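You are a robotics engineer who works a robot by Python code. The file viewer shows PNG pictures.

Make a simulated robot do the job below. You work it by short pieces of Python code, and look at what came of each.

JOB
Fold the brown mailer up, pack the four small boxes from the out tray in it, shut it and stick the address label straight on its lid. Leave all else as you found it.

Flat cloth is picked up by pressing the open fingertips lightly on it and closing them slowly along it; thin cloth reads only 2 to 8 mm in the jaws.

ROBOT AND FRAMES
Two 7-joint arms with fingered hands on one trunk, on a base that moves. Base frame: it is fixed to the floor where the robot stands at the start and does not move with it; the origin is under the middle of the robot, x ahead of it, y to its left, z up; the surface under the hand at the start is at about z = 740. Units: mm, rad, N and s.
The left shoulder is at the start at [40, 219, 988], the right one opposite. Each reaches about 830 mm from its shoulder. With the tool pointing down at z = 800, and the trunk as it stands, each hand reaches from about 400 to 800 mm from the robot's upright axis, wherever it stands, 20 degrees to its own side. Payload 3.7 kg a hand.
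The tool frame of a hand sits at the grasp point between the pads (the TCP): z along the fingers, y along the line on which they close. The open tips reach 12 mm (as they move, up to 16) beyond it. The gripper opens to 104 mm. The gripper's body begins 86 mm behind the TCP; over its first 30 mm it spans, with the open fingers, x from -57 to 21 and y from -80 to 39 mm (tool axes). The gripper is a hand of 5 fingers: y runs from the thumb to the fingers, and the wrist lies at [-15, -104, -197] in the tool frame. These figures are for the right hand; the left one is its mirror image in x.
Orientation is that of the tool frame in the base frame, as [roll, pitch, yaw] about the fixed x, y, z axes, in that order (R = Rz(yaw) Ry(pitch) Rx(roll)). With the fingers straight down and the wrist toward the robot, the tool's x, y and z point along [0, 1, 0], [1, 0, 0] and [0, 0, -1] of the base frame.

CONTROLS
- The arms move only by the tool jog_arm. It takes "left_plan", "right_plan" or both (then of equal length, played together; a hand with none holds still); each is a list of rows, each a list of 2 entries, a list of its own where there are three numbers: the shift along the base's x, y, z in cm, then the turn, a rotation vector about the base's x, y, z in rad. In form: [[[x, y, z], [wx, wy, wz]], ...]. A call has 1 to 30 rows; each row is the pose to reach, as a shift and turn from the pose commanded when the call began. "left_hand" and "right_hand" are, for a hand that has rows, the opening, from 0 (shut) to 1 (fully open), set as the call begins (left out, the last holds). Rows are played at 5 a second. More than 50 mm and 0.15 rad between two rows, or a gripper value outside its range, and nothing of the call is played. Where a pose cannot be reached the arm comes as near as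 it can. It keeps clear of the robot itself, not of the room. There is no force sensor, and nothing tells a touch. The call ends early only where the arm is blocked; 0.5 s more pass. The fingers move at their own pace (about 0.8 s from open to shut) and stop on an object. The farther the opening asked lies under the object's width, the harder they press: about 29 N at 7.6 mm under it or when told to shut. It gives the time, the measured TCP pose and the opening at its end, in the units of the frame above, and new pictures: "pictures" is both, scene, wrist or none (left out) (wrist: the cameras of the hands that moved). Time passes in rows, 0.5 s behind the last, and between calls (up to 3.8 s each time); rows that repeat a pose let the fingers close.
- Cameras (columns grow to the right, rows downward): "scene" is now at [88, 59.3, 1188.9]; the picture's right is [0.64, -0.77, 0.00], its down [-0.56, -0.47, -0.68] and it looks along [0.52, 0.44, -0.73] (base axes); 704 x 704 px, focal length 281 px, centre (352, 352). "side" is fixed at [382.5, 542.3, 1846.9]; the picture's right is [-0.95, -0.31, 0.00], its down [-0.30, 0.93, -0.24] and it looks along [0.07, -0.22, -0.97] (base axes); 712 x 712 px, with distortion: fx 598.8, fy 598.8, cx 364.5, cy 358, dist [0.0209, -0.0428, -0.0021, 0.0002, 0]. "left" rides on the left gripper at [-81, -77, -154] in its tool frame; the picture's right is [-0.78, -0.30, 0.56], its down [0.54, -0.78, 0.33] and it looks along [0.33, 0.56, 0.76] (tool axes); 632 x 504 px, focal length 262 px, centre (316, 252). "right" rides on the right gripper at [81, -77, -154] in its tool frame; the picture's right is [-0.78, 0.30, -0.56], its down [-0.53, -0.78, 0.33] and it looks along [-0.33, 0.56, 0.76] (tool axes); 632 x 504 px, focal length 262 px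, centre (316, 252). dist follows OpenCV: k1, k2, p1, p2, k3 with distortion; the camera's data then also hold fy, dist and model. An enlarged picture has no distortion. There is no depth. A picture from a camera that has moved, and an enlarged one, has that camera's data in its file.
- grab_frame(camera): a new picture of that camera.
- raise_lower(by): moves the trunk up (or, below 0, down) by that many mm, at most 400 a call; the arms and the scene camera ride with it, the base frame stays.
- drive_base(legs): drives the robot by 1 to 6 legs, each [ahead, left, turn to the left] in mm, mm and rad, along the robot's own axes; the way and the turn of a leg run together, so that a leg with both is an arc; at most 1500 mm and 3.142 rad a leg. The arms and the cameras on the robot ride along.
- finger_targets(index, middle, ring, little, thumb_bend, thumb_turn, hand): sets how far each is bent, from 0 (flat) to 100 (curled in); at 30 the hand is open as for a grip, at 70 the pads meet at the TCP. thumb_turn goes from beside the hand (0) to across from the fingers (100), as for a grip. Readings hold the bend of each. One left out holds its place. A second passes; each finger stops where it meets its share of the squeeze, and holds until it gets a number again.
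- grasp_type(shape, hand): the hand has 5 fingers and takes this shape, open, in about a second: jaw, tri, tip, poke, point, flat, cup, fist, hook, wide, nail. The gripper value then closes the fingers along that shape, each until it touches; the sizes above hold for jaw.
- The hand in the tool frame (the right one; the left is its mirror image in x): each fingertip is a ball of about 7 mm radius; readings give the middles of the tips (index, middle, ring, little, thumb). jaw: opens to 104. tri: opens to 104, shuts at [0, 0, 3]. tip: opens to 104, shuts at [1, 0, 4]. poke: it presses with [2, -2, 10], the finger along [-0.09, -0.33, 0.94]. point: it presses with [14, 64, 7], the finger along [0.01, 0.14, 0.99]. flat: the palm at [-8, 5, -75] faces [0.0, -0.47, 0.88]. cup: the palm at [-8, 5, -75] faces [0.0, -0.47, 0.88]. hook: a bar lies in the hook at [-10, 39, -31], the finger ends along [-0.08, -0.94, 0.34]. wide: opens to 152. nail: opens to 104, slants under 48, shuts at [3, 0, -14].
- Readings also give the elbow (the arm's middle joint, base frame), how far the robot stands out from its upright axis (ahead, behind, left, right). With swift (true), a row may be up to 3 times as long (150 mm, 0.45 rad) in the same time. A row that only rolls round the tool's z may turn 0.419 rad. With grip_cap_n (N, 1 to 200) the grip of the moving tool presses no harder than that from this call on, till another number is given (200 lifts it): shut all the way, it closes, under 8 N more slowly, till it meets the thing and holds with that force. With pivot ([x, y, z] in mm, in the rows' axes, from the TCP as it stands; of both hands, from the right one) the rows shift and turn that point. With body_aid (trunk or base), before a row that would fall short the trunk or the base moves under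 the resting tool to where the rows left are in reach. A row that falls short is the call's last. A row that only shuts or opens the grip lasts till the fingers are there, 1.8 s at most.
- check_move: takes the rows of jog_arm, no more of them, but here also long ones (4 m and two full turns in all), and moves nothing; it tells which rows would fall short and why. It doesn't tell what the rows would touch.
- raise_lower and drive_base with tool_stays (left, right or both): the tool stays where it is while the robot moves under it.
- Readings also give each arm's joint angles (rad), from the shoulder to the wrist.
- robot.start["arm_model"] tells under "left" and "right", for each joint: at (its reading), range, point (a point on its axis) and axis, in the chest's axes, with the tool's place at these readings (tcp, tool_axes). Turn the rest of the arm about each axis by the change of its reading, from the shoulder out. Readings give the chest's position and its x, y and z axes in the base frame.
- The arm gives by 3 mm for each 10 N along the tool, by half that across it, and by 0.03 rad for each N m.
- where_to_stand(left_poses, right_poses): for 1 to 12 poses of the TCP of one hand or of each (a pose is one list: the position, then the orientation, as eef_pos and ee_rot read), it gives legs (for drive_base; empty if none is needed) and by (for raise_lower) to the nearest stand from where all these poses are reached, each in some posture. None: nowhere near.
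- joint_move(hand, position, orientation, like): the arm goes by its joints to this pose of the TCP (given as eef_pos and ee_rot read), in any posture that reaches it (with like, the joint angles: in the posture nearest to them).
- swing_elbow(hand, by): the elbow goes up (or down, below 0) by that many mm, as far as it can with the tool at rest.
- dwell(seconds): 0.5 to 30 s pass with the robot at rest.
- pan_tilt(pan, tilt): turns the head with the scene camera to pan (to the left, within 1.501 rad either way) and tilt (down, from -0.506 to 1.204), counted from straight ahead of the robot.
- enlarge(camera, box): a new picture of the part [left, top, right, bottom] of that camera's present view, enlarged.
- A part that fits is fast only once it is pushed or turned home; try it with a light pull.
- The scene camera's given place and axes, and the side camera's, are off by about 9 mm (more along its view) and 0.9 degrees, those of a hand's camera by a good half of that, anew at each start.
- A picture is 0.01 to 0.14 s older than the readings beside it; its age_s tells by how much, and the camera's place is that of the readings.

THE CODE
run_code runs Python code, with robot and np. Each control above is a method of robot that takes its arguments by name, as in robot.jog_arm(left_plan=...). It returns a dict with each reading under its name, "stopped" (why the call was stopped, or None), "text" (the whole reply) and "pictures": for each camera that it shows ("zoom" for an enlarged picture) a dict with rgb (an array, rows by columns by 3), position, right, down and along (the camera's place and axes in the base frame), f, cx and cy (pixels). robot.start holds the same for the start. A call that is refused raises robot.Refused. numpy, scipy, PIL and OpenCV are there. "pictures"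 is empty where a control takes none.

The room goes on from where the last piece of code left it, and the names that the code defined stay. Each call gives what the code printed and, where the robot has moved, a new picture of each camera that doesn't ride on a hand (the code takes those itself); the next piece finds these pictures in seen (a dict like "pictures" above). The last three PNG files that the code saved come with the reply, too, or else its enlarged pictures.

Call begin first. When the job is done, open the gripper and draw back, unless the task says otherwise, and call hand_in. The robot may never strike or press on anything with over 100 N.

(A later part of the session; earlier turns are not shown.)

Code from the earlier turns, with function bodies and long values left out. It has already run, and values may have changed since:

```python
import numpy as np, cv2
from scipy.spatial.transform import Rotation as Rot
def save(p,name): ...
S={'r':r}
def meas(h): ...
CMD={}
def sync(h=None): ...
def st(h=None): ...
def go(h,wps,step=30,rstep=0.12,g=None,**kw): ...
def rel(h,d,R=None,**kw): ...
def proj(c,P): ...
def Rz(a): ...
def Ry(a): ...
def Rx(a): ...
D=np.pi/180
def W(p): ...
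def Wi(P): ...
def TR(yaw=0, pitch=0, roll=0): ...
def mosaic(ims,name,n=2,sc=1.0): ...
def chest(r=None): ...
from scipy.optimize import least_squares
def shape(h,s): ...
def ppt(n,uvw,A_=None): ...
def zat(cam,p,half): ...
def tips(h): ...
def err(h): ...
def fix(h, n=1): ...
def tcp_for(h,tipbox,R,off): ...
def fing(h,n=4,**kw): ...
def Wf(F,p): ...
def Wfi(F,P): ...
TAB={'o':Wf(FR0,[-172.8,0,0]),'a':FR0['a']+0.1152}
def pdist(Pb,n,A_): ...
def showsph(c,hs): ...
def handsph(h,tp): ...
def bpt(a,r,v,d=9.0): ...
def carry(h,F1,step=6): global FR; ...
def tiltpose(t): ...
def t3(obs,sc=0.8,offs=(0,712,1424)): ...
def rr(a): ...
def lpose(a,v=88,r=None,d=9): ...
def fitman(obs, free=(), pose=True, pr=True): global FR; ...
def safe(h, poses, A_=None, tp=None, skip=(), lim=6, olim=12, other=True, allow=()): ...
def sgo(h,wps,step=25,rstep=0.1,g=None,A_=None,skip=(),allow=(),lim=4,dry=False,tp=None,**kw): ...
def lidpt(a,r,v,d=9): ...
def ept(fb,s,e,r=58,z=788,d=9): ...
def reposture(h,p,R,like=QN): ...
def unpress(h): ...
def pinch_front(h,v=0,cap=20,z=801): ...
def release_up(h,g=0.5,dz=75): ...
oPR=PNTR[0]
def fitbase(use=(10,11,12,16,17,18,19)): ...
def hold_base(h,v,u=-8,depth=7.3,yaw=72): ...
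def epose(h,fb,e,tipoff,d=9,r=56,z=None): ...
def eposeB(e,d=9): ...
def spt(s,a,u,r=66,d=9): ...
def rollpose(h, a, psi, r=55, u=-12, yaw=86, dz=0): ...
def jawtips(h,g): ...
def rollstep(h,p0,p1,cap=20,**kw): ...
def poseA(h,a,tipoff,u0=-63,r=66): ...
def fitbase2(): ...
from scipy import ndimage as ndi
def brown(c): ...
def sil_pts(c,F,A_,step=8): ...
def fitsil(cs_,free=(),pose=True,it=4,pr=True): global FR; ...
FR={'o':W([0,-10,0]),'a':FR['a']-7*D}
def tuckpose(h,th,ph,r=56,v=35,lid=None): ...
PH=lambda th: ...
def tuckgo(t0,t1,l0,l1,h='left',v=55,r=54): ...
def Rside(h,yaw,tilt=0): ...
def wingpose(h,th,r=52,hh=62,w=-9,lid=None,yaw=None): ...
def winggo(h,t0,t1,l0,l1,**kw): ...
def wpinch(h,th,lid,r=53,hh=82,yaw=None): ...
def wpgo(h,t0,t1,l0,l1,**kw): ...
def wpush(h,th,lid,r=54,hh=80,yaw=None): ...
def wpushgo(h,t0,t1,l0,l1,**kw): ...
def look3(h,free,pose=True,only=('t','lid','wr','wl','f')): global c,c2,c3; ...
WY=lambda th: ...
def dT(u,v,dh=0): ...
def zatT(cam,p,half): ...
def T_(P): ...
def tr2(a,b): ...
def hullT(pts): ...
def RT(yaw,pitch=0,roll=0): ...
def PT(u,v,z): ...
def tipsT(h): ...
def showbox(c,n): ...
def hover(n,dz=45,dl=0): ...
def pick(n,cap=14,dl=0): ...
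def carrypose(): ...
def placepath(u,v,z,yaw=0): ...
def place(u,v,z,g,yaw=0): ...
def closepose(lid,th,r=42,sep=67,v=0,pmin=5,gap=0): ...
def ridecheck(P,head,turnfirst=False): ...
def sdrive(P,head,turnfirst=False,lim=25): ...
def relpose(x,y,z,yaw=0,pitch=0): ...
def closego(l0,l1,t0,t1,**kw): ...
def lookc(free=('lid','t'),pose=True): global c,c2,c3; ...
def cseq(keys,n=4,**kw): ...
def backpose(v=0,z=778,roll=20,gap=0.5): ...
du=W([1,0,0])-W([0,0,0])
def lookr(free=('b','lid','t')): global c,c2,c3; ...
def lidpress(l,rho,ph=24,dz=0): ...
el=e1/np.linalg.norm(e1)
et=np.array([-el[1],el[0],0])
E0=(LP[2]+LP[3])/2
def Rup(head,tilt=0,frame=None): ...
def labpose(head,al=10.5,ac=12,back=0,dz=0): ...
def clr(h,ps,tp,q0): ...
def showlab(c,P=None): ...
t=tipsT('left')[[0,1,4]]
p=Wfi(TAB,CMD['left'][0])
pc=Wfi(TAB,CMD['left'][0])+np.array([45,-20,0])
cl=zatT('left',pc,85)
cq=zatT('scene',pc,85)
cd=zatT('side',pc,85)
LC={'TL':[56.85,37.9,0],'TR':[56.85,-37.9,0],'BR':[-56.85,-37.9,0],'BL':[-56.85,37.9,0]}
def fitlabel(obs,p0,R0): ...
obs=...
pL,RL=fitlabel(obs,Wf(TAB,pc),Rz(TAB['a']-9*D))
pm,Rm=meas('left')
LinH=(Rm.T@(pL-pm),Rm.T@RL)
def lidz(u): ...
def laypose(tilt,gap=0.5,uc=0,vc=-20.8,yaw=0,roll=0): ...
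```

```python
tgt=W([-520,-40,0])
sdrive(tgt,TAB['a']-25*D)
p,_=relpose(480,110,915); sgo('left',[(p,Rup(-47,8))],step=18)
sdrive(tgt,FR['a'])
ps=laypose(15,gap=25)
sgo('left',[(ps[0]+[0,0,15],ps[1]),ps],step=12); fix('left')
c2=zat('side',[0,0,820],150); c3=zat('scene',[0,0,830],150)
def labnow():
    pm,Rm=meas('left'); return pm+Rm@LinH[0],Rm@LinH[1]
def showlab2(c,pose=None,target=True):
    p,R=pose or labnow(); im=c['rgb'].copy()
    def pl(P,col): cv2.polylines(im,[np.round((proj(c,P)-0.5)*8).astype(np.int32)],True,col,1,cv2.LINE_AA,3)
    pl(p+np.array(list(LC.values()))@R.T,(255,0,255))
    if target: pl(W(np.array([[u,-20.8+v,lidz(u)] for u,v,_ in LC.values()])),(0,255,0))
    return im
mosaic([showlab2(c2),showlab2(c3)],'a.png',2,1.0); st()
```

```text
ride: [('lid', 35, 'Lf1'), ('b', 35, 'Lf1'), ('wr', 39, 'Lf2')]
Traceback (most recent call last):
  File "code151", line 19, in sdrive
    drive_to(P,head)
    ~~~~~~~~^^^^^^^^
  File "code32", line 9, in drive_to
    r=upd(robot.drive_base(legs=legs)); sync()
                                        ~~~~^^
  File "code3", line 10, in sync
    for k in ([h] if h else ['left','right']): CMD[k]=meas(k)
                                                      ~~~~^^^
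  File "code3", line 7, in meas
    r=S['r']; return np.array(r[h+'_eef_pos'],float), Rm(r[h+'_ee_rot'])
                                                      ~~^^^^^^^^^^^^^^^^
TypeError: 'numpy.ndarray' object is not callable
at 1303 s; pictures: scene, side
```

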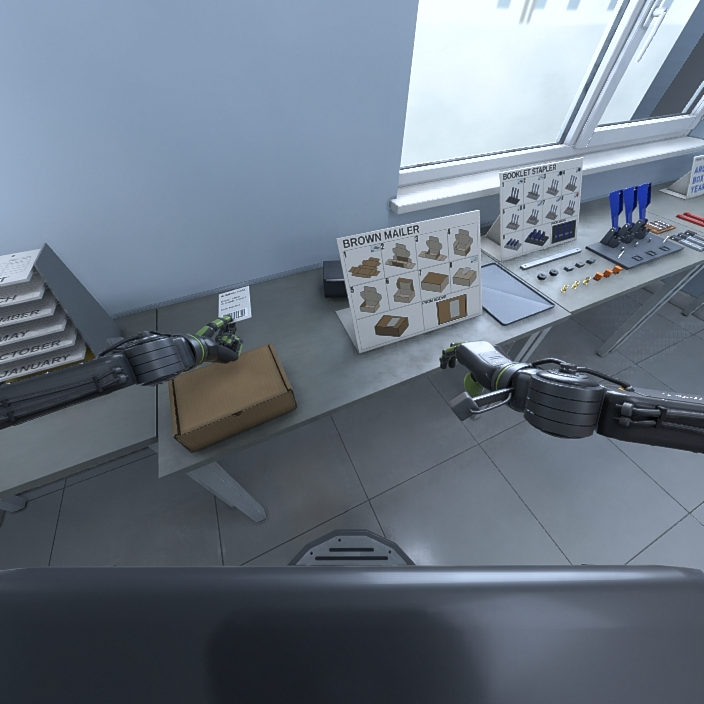

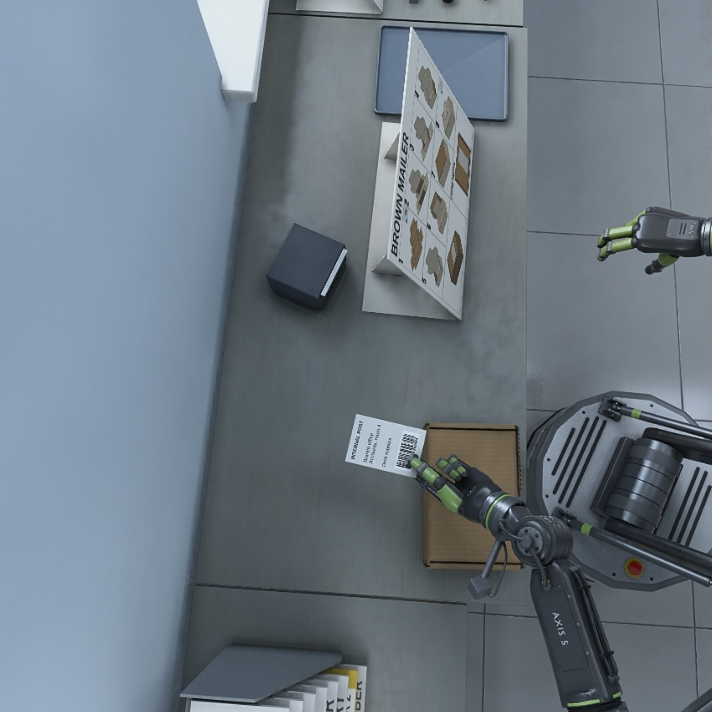

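```python
def Rm(e): return Rot.from_euler('xyz',e).as_matrix()
sync(); print(Wi(chest()[0]), Wi(CMD['left'][0]), np.abs(CMD['left'][1]-Rup(-35)).max())
p,_=relpose(480,110,915); sgo('left',[(p,Rup(-47,8))],step=18)
sdrive(tgt,FR['a'])
ps=laypose(15,gap=25)
sgo('left',[(ps[0]+[0,0,15],ps[1]),ps],step=12); fix('left')
c2=zat('side',[0,0,820],150); c3=zat('scene',[0,0,830],150)
def labnow():
    a_,b_=meas('left'); return a_+b_@LinH[0],b_@LinH[1]
def showlab2(c,pose=None,target=True):
    p,R=pose or labnow(); im=c['rgb'].copy()
    def pl(P,col): cv2.polylines(im,[np.round((proj(c,P)-0.5)*8).astype(np.int32)],True,col,1,cv2.LINE_AA,3)
    pl(p+np.array(list(LC.values()))@R.T,(255,0,255))
    if target: pl(W(np.array([[u,-20.8+v,lidz(u)] for u,v,_ in LC.values()])),(0,255,0))
    return im
mosaic([showlab2(c2),showlab2(c3)],'a.png',2,1.0); st()
```

```text
[-515.3  -42.4 1130.2] [109.9 -45.  899.4] 0.007783035830099483
ride: [('rr', 57, 'Lf1'), ('ir', 57, 'Lf1'), ('f', 57, 'Lf1')]
robot at [-519.9  -40.  1130.4] -0.2990426670692475
left pos [174.3 452.5 873.4] err [-0.7  0.4 -0.1] rerr [-0.002, -0.003, 0.002] w 0.0 q [1.208, 0.654, -1.491, 2.115, 0.813, -1.197, -2.058] elb [-105.3, 746.9, 1040.1]
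right pos [169.9 206.6 891.7] err [ 0.1 -0.3  0. ] rerr [0.001, 0.002, 0.0] w 77.7 q [1.337, 1.244, -1.679, 2.513, 0.365, -1.133, 1.389] elb [19.2, -163.0, 1103.0]
at 1311 s; pictures: scene, side, a.png
```

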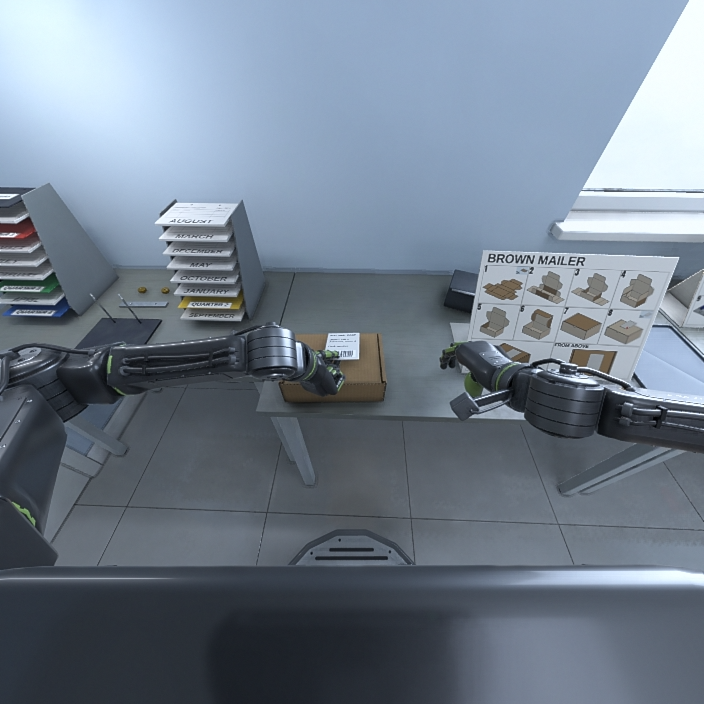

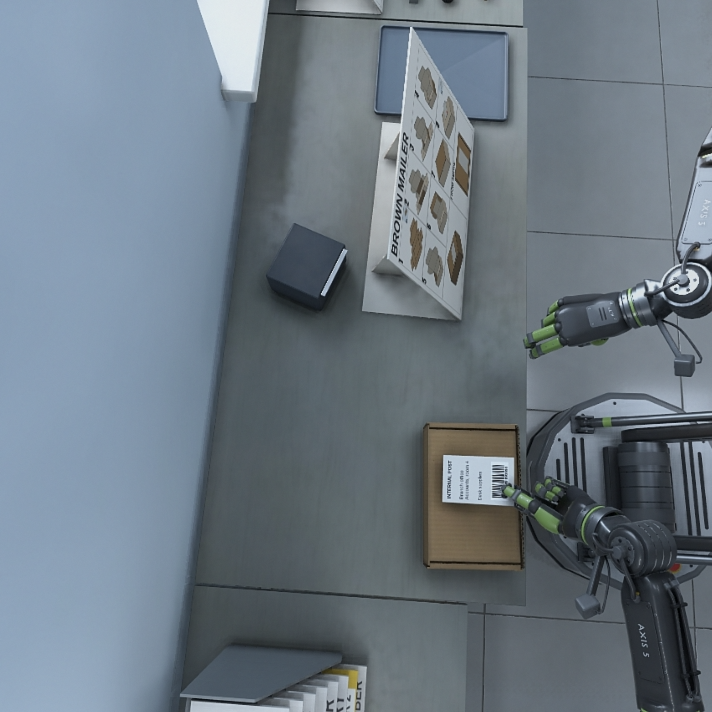

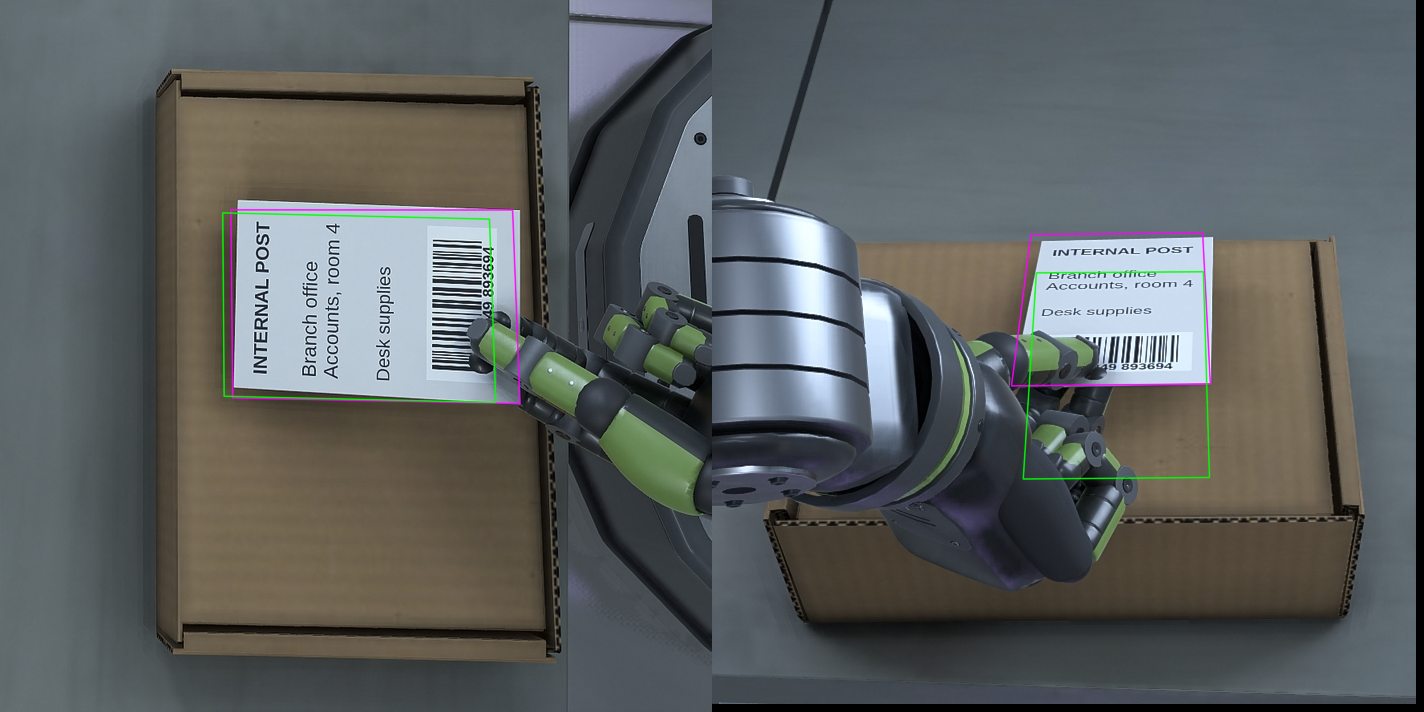

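```python
def edgefit(cs_,pose,it=3,pr=True):
    # refine label pose on its white outline
    p,R=pose; K=np.array([LC[k] for k in ('TL','TR','BR','BL')])
    for _ in range(it):
        OB=[]
        for c in cs_:
            g=cv2.GaussianBlur(c['rgb'].astype(np.float32),(0,0),0.8); g=g[...,2]
            cen=proj(c,p)[0]
            for a,b in zip(K,np.roll(K,-1,0)):
                A2,B2=proj(c,np.array([p+R@a,p+R@b])); d=(B2-A2)/np.linalg.norm(B2-A2); n=np.array([-d[1],d[0]]); n*=np.sign(n@((A2+B2)/2-cen))
                for s in np.linspace(0.06,0.94,16):
                    X=a+(b-a)*s; q=proj(c,p+R@X)[0]; ts=np.arange(-14,14.1,0.5)*(1 if _==0 else 0.4)
                    pts=q+ts[:,None]*n-0.5; v=ndi.map_coordinates(g,[pts[:,1],pts[:,0]],order=1,mode='nearest'); gr=-np.gradient(v,ts); i=gr.argmax()
                    if gr[i]>10 and 0<i<len(ts)-1: OB.append((c,X,q+ts[i]*n,n))
        def f(x):
            Rr=Rot.from_rotvec(x[3:]).as_matrix()@R
            return np.array([(proj(c,p+x[:3]+Rr@X)[0]-q)@n*np.linalg.norm(p-c['position'])/c['f'] for c,X,q,n in OB])
        s=least_squares(f,np.zeros(6),x_scale=[1,1,1,.01,.01,.01],loss='cauchy',f_scale=0.7); p=p+s.x[:3]; R=Rot.from_rotvec(s.x[3:]).as_matrix()@R
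    if pr: print('n',len(OB),'med %.2f'%np.median(np.abs(s.fun)),'centre',Wi(p).round(1),'rpy',np.degrees(Rot.from_matrix(Rz(-FR['a'])@R).as_euler('xyz')).round(1),'corners',Wi(p+K@R.T).round(1).tolist())
    return p,R
obs=[(c2,'TL',(233,387)),(c2,'TR',(238,200)),(c2,'BR',(520,210)),(c2,'BL',(521,404)),(c3,'TL',(329,240)),(c3,'TR',(501,237)),(c3,'BR',(498,383))]
pl_=fitlabel(obs,*labnow()); pl_=edgefit([c2,c3],pl_)
def setinhand(pl_):
    global LinH
    a_,b_=meas('left'); LinH=(b_.T@(pl_[0]-a_),b_.T@pl_[1])
setinhand(pl_)
ps=laypose(14.5,gap=12); print(safe('left',[laypose(14.5,gap=0)],other=False)[1])
go('left',ps,step=4,rstep=0.03); fix('left')
c2=zat('side',[0,-15,820],125); c3=zat('scene',[0,-15,830],125)
pl_=edgefit([c2,c3],labnow())
mosaic([showlab2(c2,pl_),showlab2(c3,pl_)],'a.png',2,1.0)
```

```text
res 0.42
n 122 med 0.15 centre [ -0.1 -22.3 861.1] rpy [-3.1 16.1 -2.3] corners [[55.5, 13.3, 843.3], [53.5, -62.3, 847.3], [-55.6, -57.9, 878.8], [-53.7, 17.8, 874.8]]
lid-f1 5@0; t-f1 5@0; f-f1 6@0
n 118 med 0.14 centre [  2.9 -18.5 849.4] rpy [-4.  15.8  0.4] corners [[56.6, 19.7, 831.4], [58.6, -55.9, 836.4], [-50.8, -56.7, 867.4], [-52.8, 18.9, 862.4]]
at 1313 s; pictures: scene, side, a.png
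```

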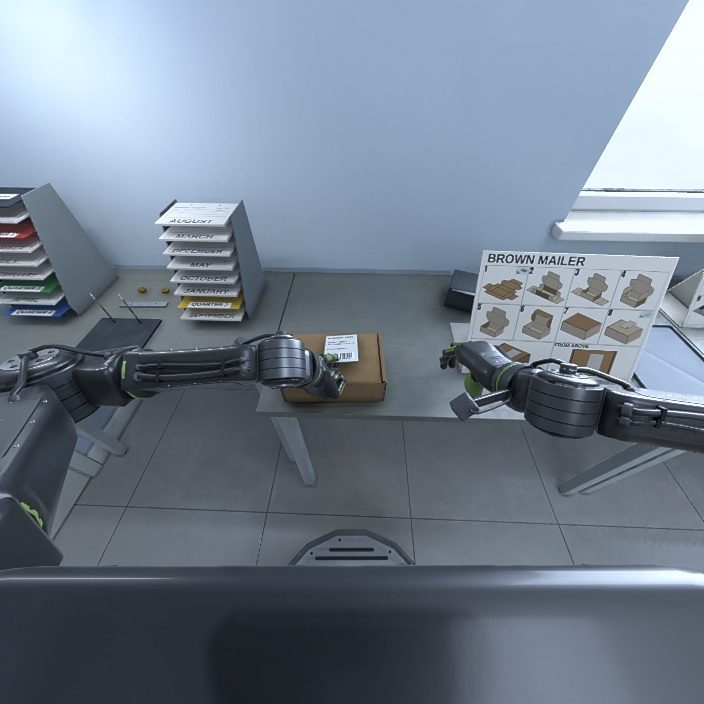

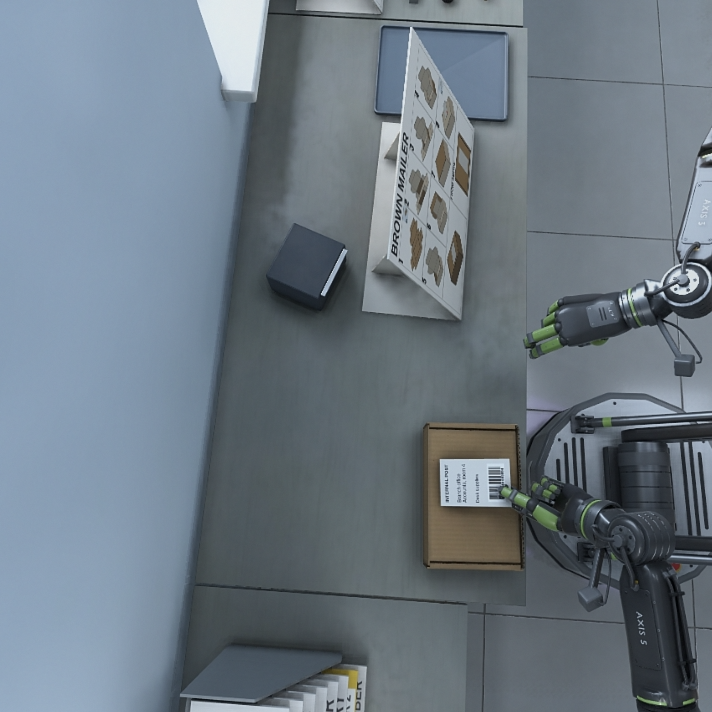

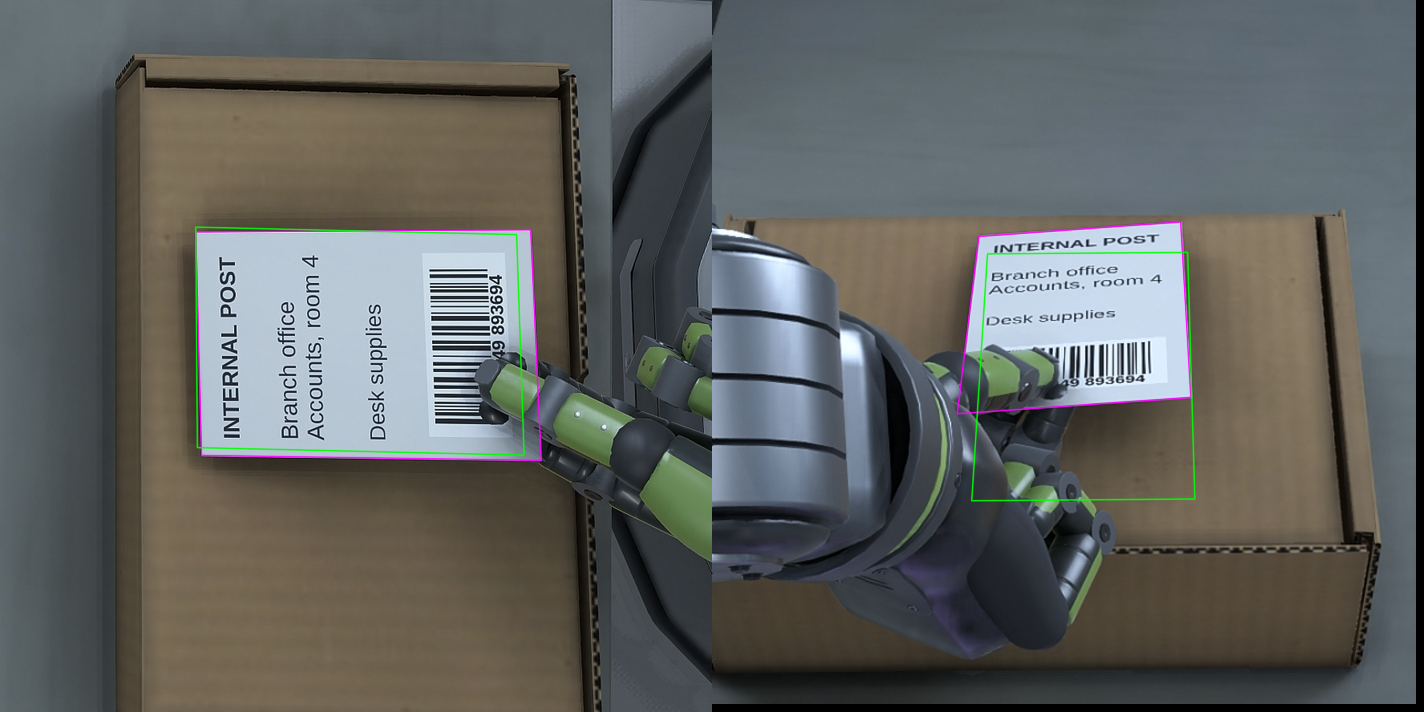

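```python
print(np.round(S['r']['left_fingertips'],1).tolist())
def labmove(pl_,tilt,gap,roll=0,yaw=0,step=3):
    Rl=Rz(yaw*D)@Ry(tilt*D)@Rx(roll*D); far=np.array([56.85,-20.8,lidz(57)+gap]); pt=W(far-Rl@np.array([56.85,0,0])); Rl=Rz(FR['a'])@Rl
    dR=Rl@pl_[1].T; p,R=CMD['left']
    go('left',(pt+dR@(p-pl_[0]),dR@R),step=step,rstep=0.03)
labmove(pl_,14.5,6)
c2=zat('side',[0,-15,820],125); c3=zat('scene',[0,-15,830],125)
setinhand_old=LinH
pl_=edgefit([c2,c3],(W([1.8,-20.8,842]),Rz(FR['a'])@Ry(14.5*D)))
print(np.round(S['r']['left_fingertips'],1).tolist(),err('left'))
mosaic([showlab2(c2,pl_),showlab2(c3,pl_)],'a.png',2,1.0)
```

```text
[[-8.6, 4.6, 3.0], [6.5, 2.7, 3.6], [25.3, -4.7, -65.0], [38.0, -4.8, -70.1], [-1.8, -6.0, 3.4]]
n 119 med 0.14 centre [  2.8 -21.5 841.2] rpy [-0.  14.7 -0.2] corners [[57.9, 16.3, 826.8], [57.7, -59.5, 826.8], [-52.3, -59.2, 855.6], [-52.1, 16.6, 855.6]]
[[-8.6, 4.6, 3.0], [6.5, 2.7, 3.6], [25.3, -4.7, -65.0], [38.0, -4.8, -70.1], [-1.8, -6.0, 3.4]] [1.4 0.1 1.7]
at 1314 s; pictures: scene, side, a.png
```

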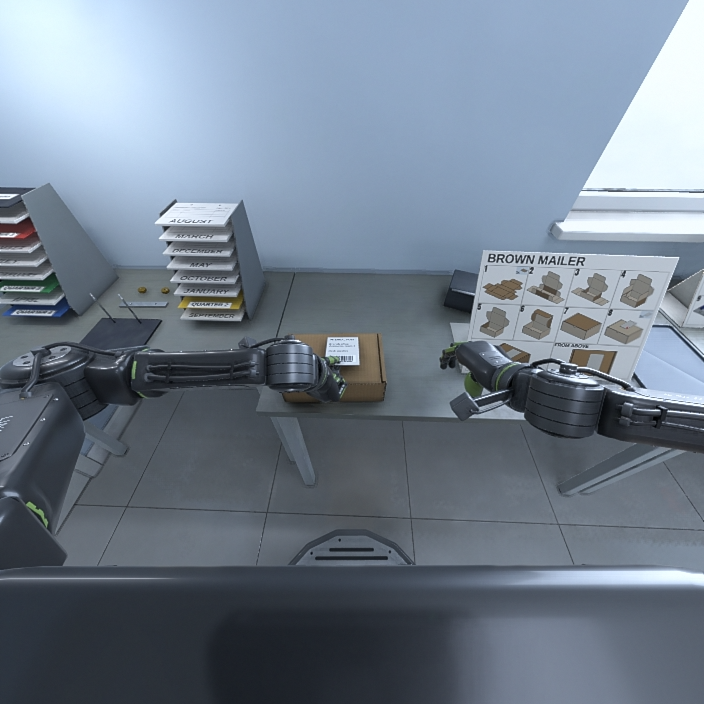

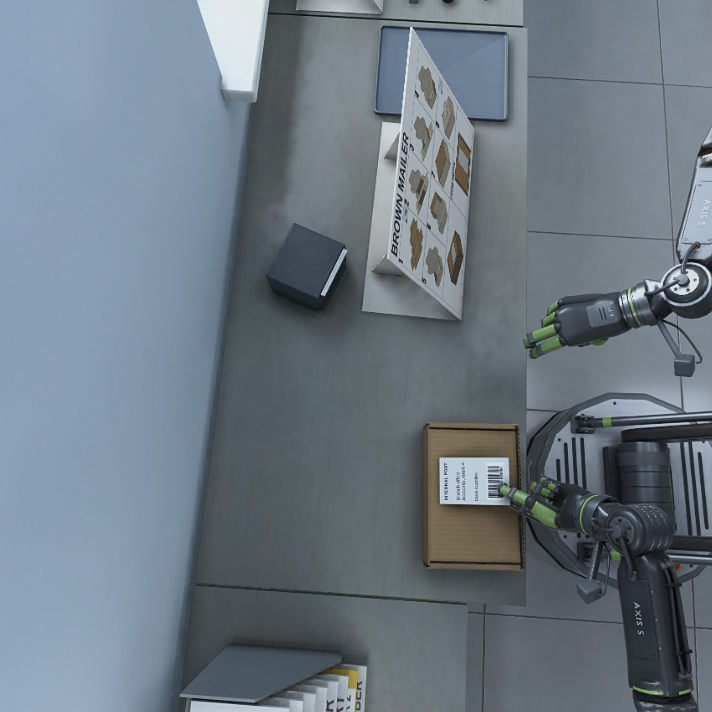

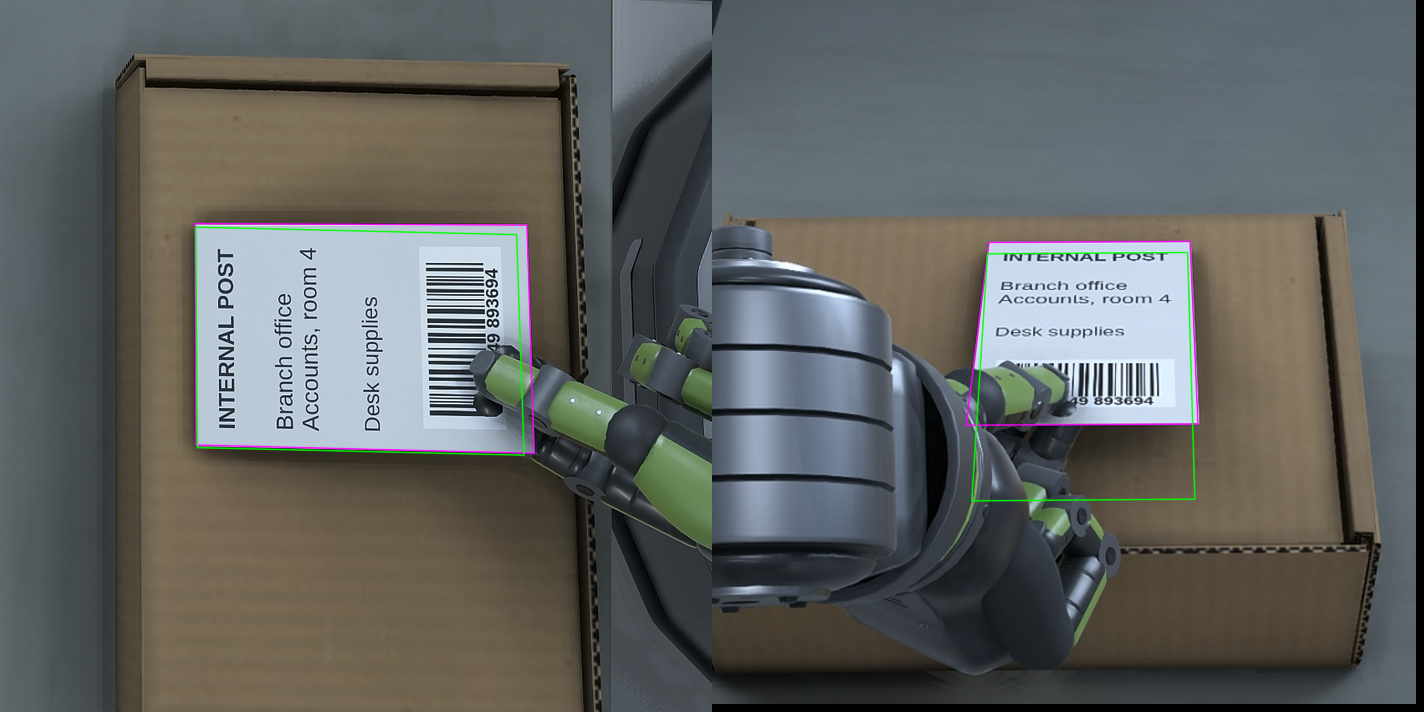

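```python
shape('right','point'); tpr=np.array(S['r']['right_fingertips']); print(tpr.round(0).tolist(),oPR)
def tackpose(u,v,z,yaw=80,pitch=0): return tcp_for('right',[u,v,z],TR(yaw,pitch),tpr[0])
ps=tackpose(47,-21,831)
C,r_,lab=handsph('right',tpr); C=Wi(ps[0]+C@ps[1].T); zl_=822+np.clip(57-C[:,0],0,110)*np.tan(14.7*D)
d=C[:,2]-r_-np.where((C[:,1]>-70)&(C[:,0]<65),zl_,822); print([(lab[i],round(d[i])) for i in np.argsort(d)[:6]])
path=[(W([-20,-190,900]),TR(55,5)),tackpose(47,-60,880),tackpose(47,-21,858)]
sgo('right',path,dry=True); print(safe('right',[ps])[1])
sgo('right',path); fix('right')
c2=zat('side',[0,-15,820],125); c3=zat('scene',[0,-15,830],125)
pl_=edgefit([c2,c3],pl_)
mosaic([showlab2(c2,pl_),showlab2(c3,pl_)],'a.png',2,1.0); print(tips('right')[0]); st()
```

```text
[[14.0, 62.0, 0.0], [-10.0, -7.0, -57.0], [-26.0, -10.0, -63.0], [-37.0, -10.0, -67.0], [18.0, 31.0, -27.0]] [13.7 63.4 -0.1]
[('tip0', -1), ('f0', 8), ('f0', 17), ('f0', 18), ('tip4', 24), ('th', 26)]
lid-tip0 2@0
n 114 med 0.14 centre [  1.3 -22.9 841.1] rpy [-0.6 14.6 -0.7] corners [[56.7, 14.3, 826.3], [56.0, -61.5, 827.1], [-54.0, -60.1, 855.8], [-53.3, 15.7, 855.1]]
[ 46.5 -21.2 858.1]
left pos [175.3 452.  852.6] err [0.3 1.5 0.6] rerr [-0.003, -0.003, 0.001] w 0.0 q [1.203, 0.586, -1.555, 2.094, 0.7, -1.293, -2.033] elb [-92.9, 733.1, 1027.2]
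right pos [288.  402.6 858.6] err [-0.4 -0.3  0.2] rerr [-0.0, -0.003, 0.001] w 96.0 q [1.466, 0.412, -1.632, 1.141, 1.995, -0.958, -0.85] elb [142.8, 64.8, 1095.5]
at 1322 s; pictures: scene, side, a.png
```

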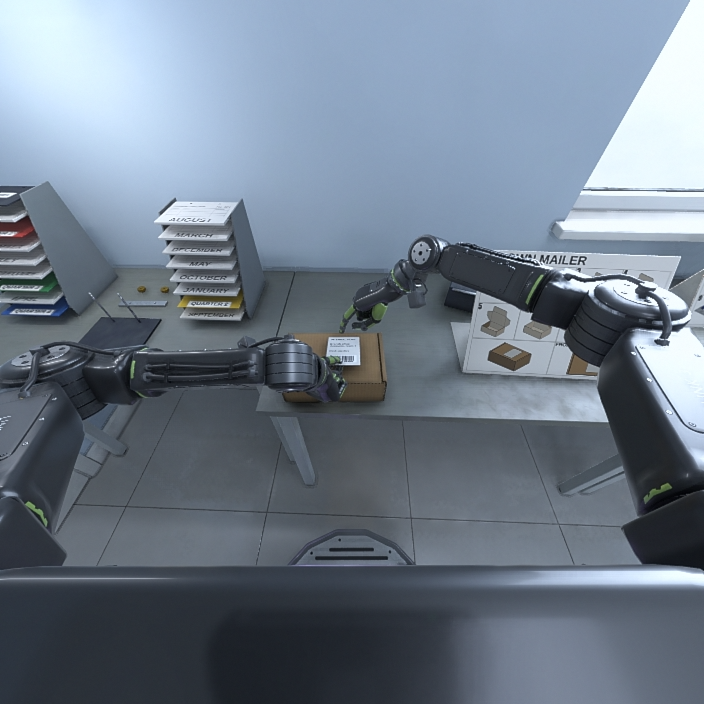

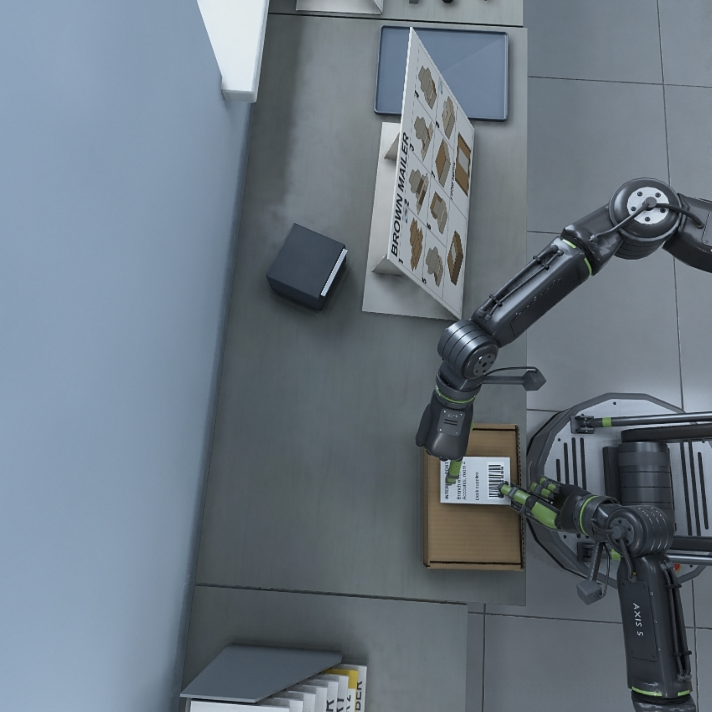

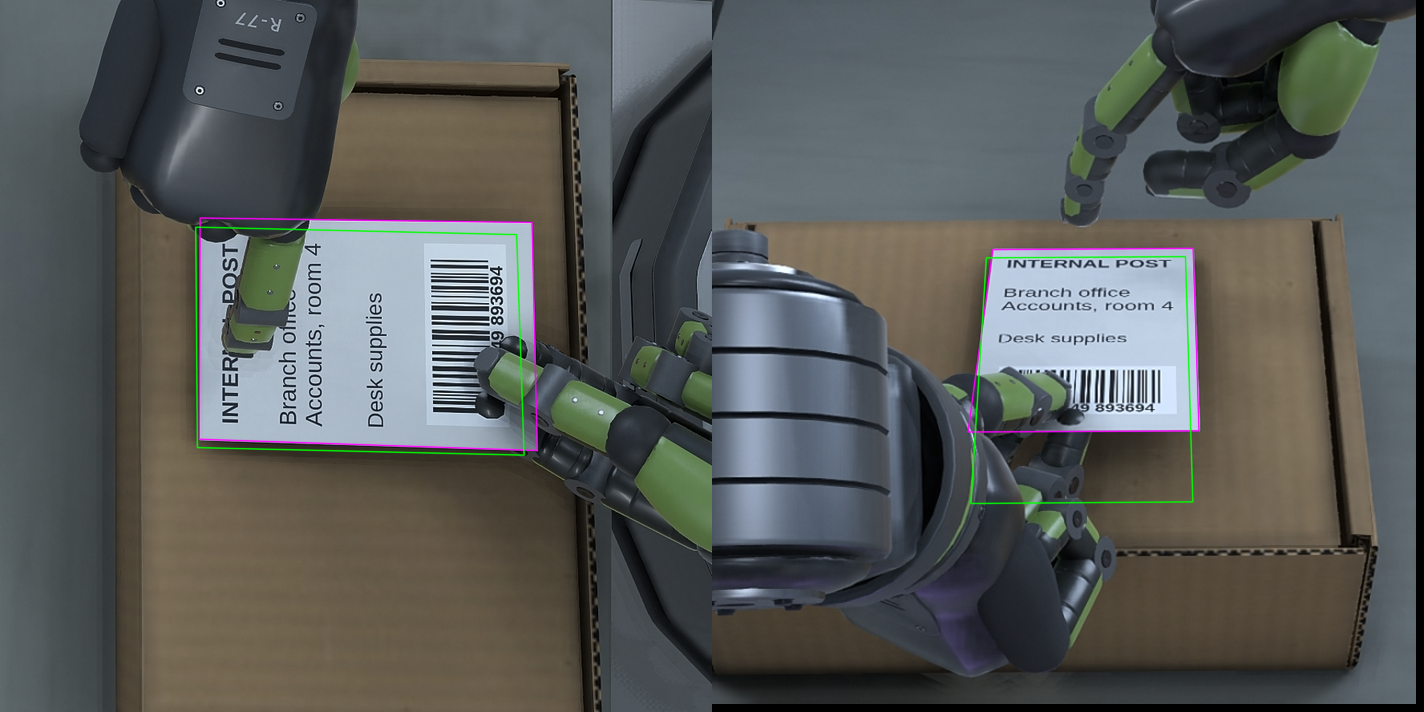

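```python
labmove(pl_,14.3,-0.8,step=2)
c2=zat('side',[0,-15,820],125); c3=zat('scene',[0,-15,830],125)
pl_=edgefit([c2,c3],(W([1.8,-20.8,836]),Rz(FR['a'])@Ry(14.3*D)))
cr=zat('right',[10,-20,830],100)
mosaic([showlab2(c2,pl_),showlab2(c3,pl_),cr['rgb']],'a.png',3,0.85); print(err('left'),tips('left')[[0,1,4]].round(1).tolist())
```

```text
n 115 med 0.14 centre [  0.7 -20.2 835.7] rpy [-0.4 13.1 -0.2] corners [[56.1, 17.5, 822.6], [56.0, -58.3, 823.1], [-54.8, -57.9, 848.8], [-54.7, 17.9, 848.4]]
[1.9 2.3 1.2] [[-37.4, 3.0, 840.6], [-45.8, -15.2, 843.0], [-40.0, -7.8, 851.6]]
at 1323 s; pictures: scene, side, a.png
```

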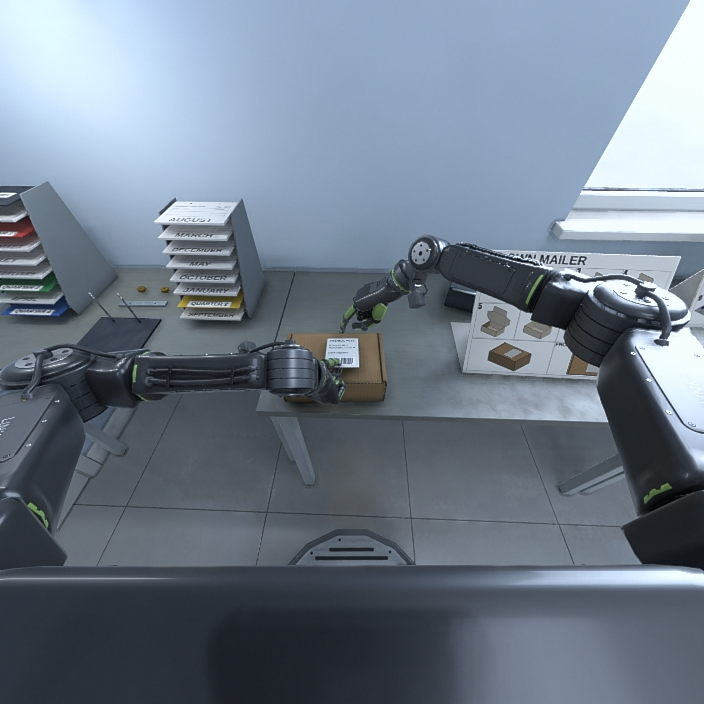

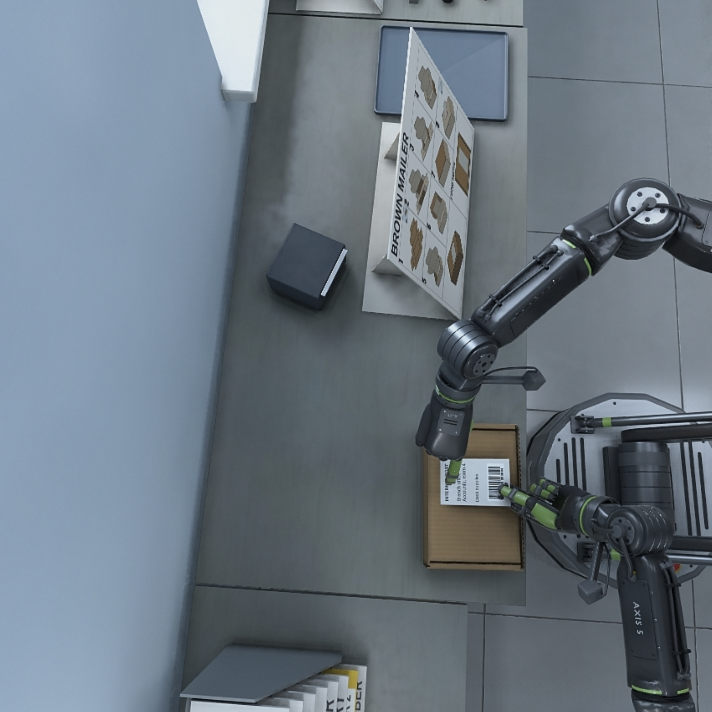

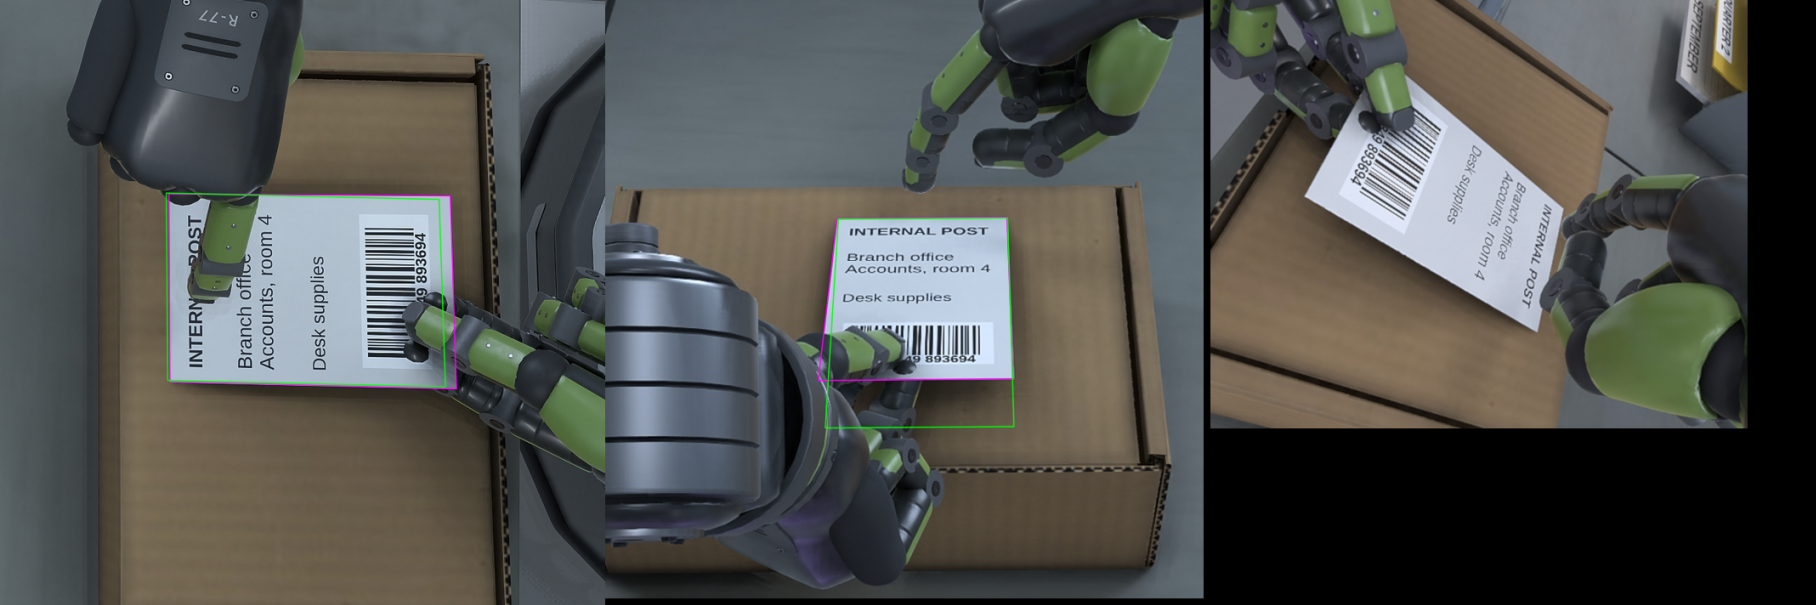

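```python
off=CMD['right'][0]-tackpose(47,-21,858)[0]
go('right',(tackpose(45.5,-20,836)[0]+off,None),step=8); print(tips('right')[0].round(1),err('right'))
dz=828.6-tips('right')[0][2]
rel('right',[0,0,dz],step=2); print(tips('right')[0].round(1),err('right'))
fing('left',n=2,thumb_bend=48); print(np.round(S['r']['left_fingertips'],1).tolist())
c2=zat('side',[0,-15,820],125); c3=zat('scene',[0,-15,830],125)
pl_=edgefit([c2,c3],pl_)
cr=zat('right',[10,-20,830],100)
mosaic([showlab2(c2,pl_),showlab2(c3,pl_),cr['rgb']],'a.png',3,0.85); print(err('left'),tips('left')[[0,1,4]].round(1).tolist())
```

```text
[ 45.4 -22.6 835.6] [-0.1 -2.6 -0.5]
[ 44.3 -19.1 829.1] [-2.  -0.1  0.4]
[[-8.6, 5.7, 4.8], [12.0, 2.5, 3.8], [25.3, -4.7, -65.0], [36.0, -4.6, -70.0], [6.8, -35.8, 2.2]]
n 111 med 0.15 centre [  0.6 -20.2 836.8] rpy [-0.1 14.1 -0.2] corners [[55.9, 17.5, 822.8], [55.7, -58.3, 823.0], [-54.6, -58.0, 850.7], [-54.4, 17.8, 850.6]]
[1.  1.  0.7] [[-37.6, 2.0, 839.6], [-46.7, -16.5, 842.5], [-34.2, -18.0, 879.0]]
at 1327 s; pictures: scene, side, a.png
```

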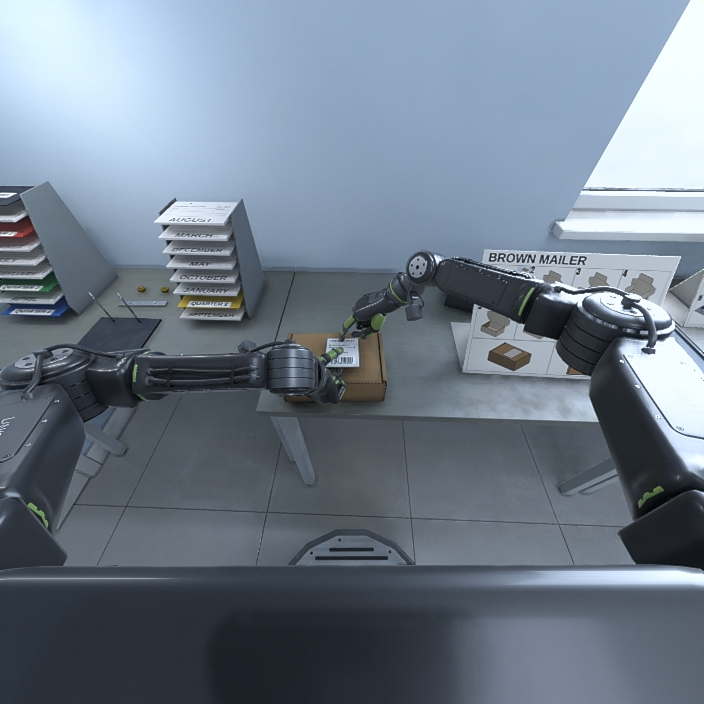

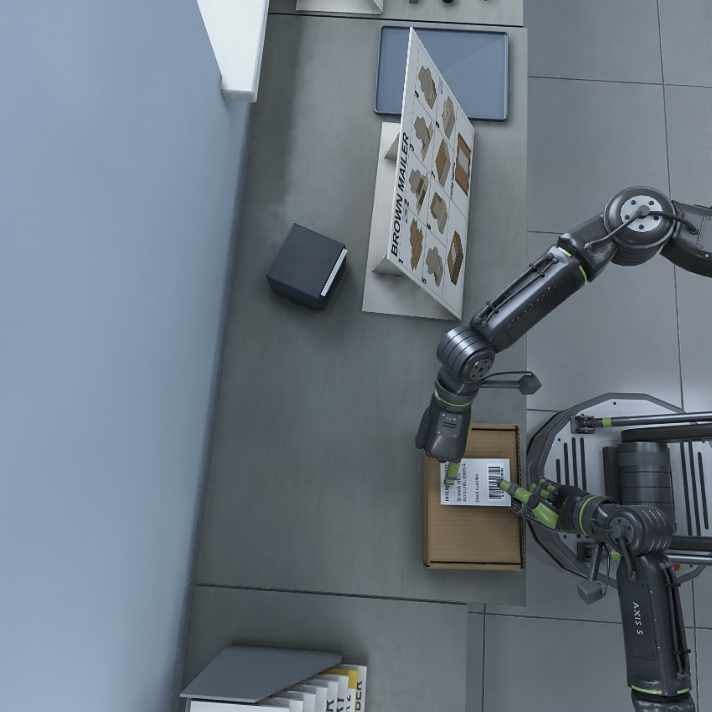

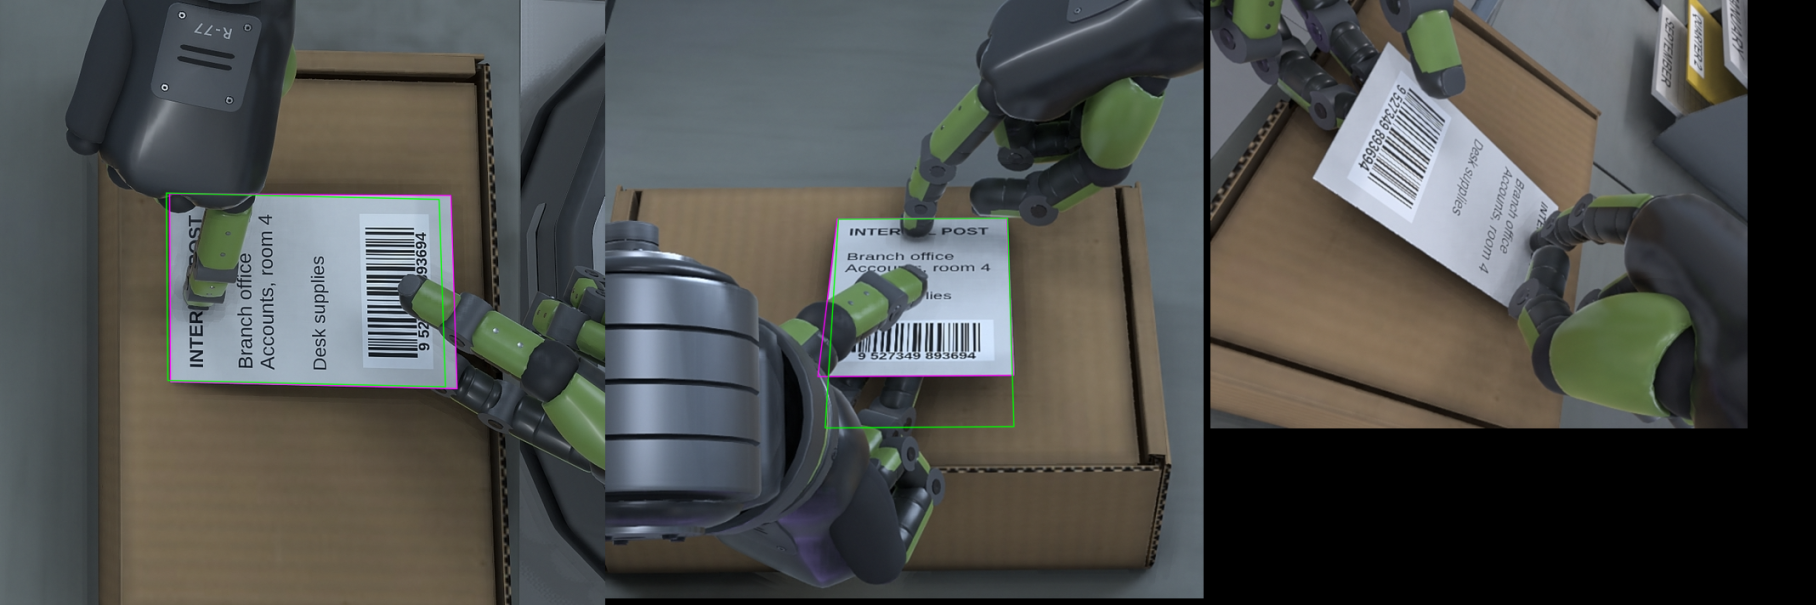

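```python
go('left',(CMD['left'][0]-9*du,None),step=1.5)
c2=zat('side',[0,-15,820],125); c3=zat('scene',[0,-15,830],125)
pl_=edgefit([c2,c3],pl_)
mosaic([showlab2(c2,pl_),showlab2(c3,pl_)],'a.png',2,1.0); print(err('left'),tips('left')[[0,1,4]].round(1).tolist(),tips('right')[0].round(1))
```

```text
n 110 med 0.14 centre [  0.3 -20.3 836.1] rpy [-0.2 13.4 -0.1] corners [[55.7, 17.4, 822.8], [55.6, -58.4, 823.0], [-55.0, -58.1, 849.4], [-54.9, 17.7, 849.2]]
[ 0.5  2.2 -0.5] [[-47.0, 3.3, 838.4], [-56.2, -15.2, 841.3], [-43.8, -16.6, 877.8]] [ 44.3 -19.  829.2]
at 1329 s; pictures: scene, side, a.png
```

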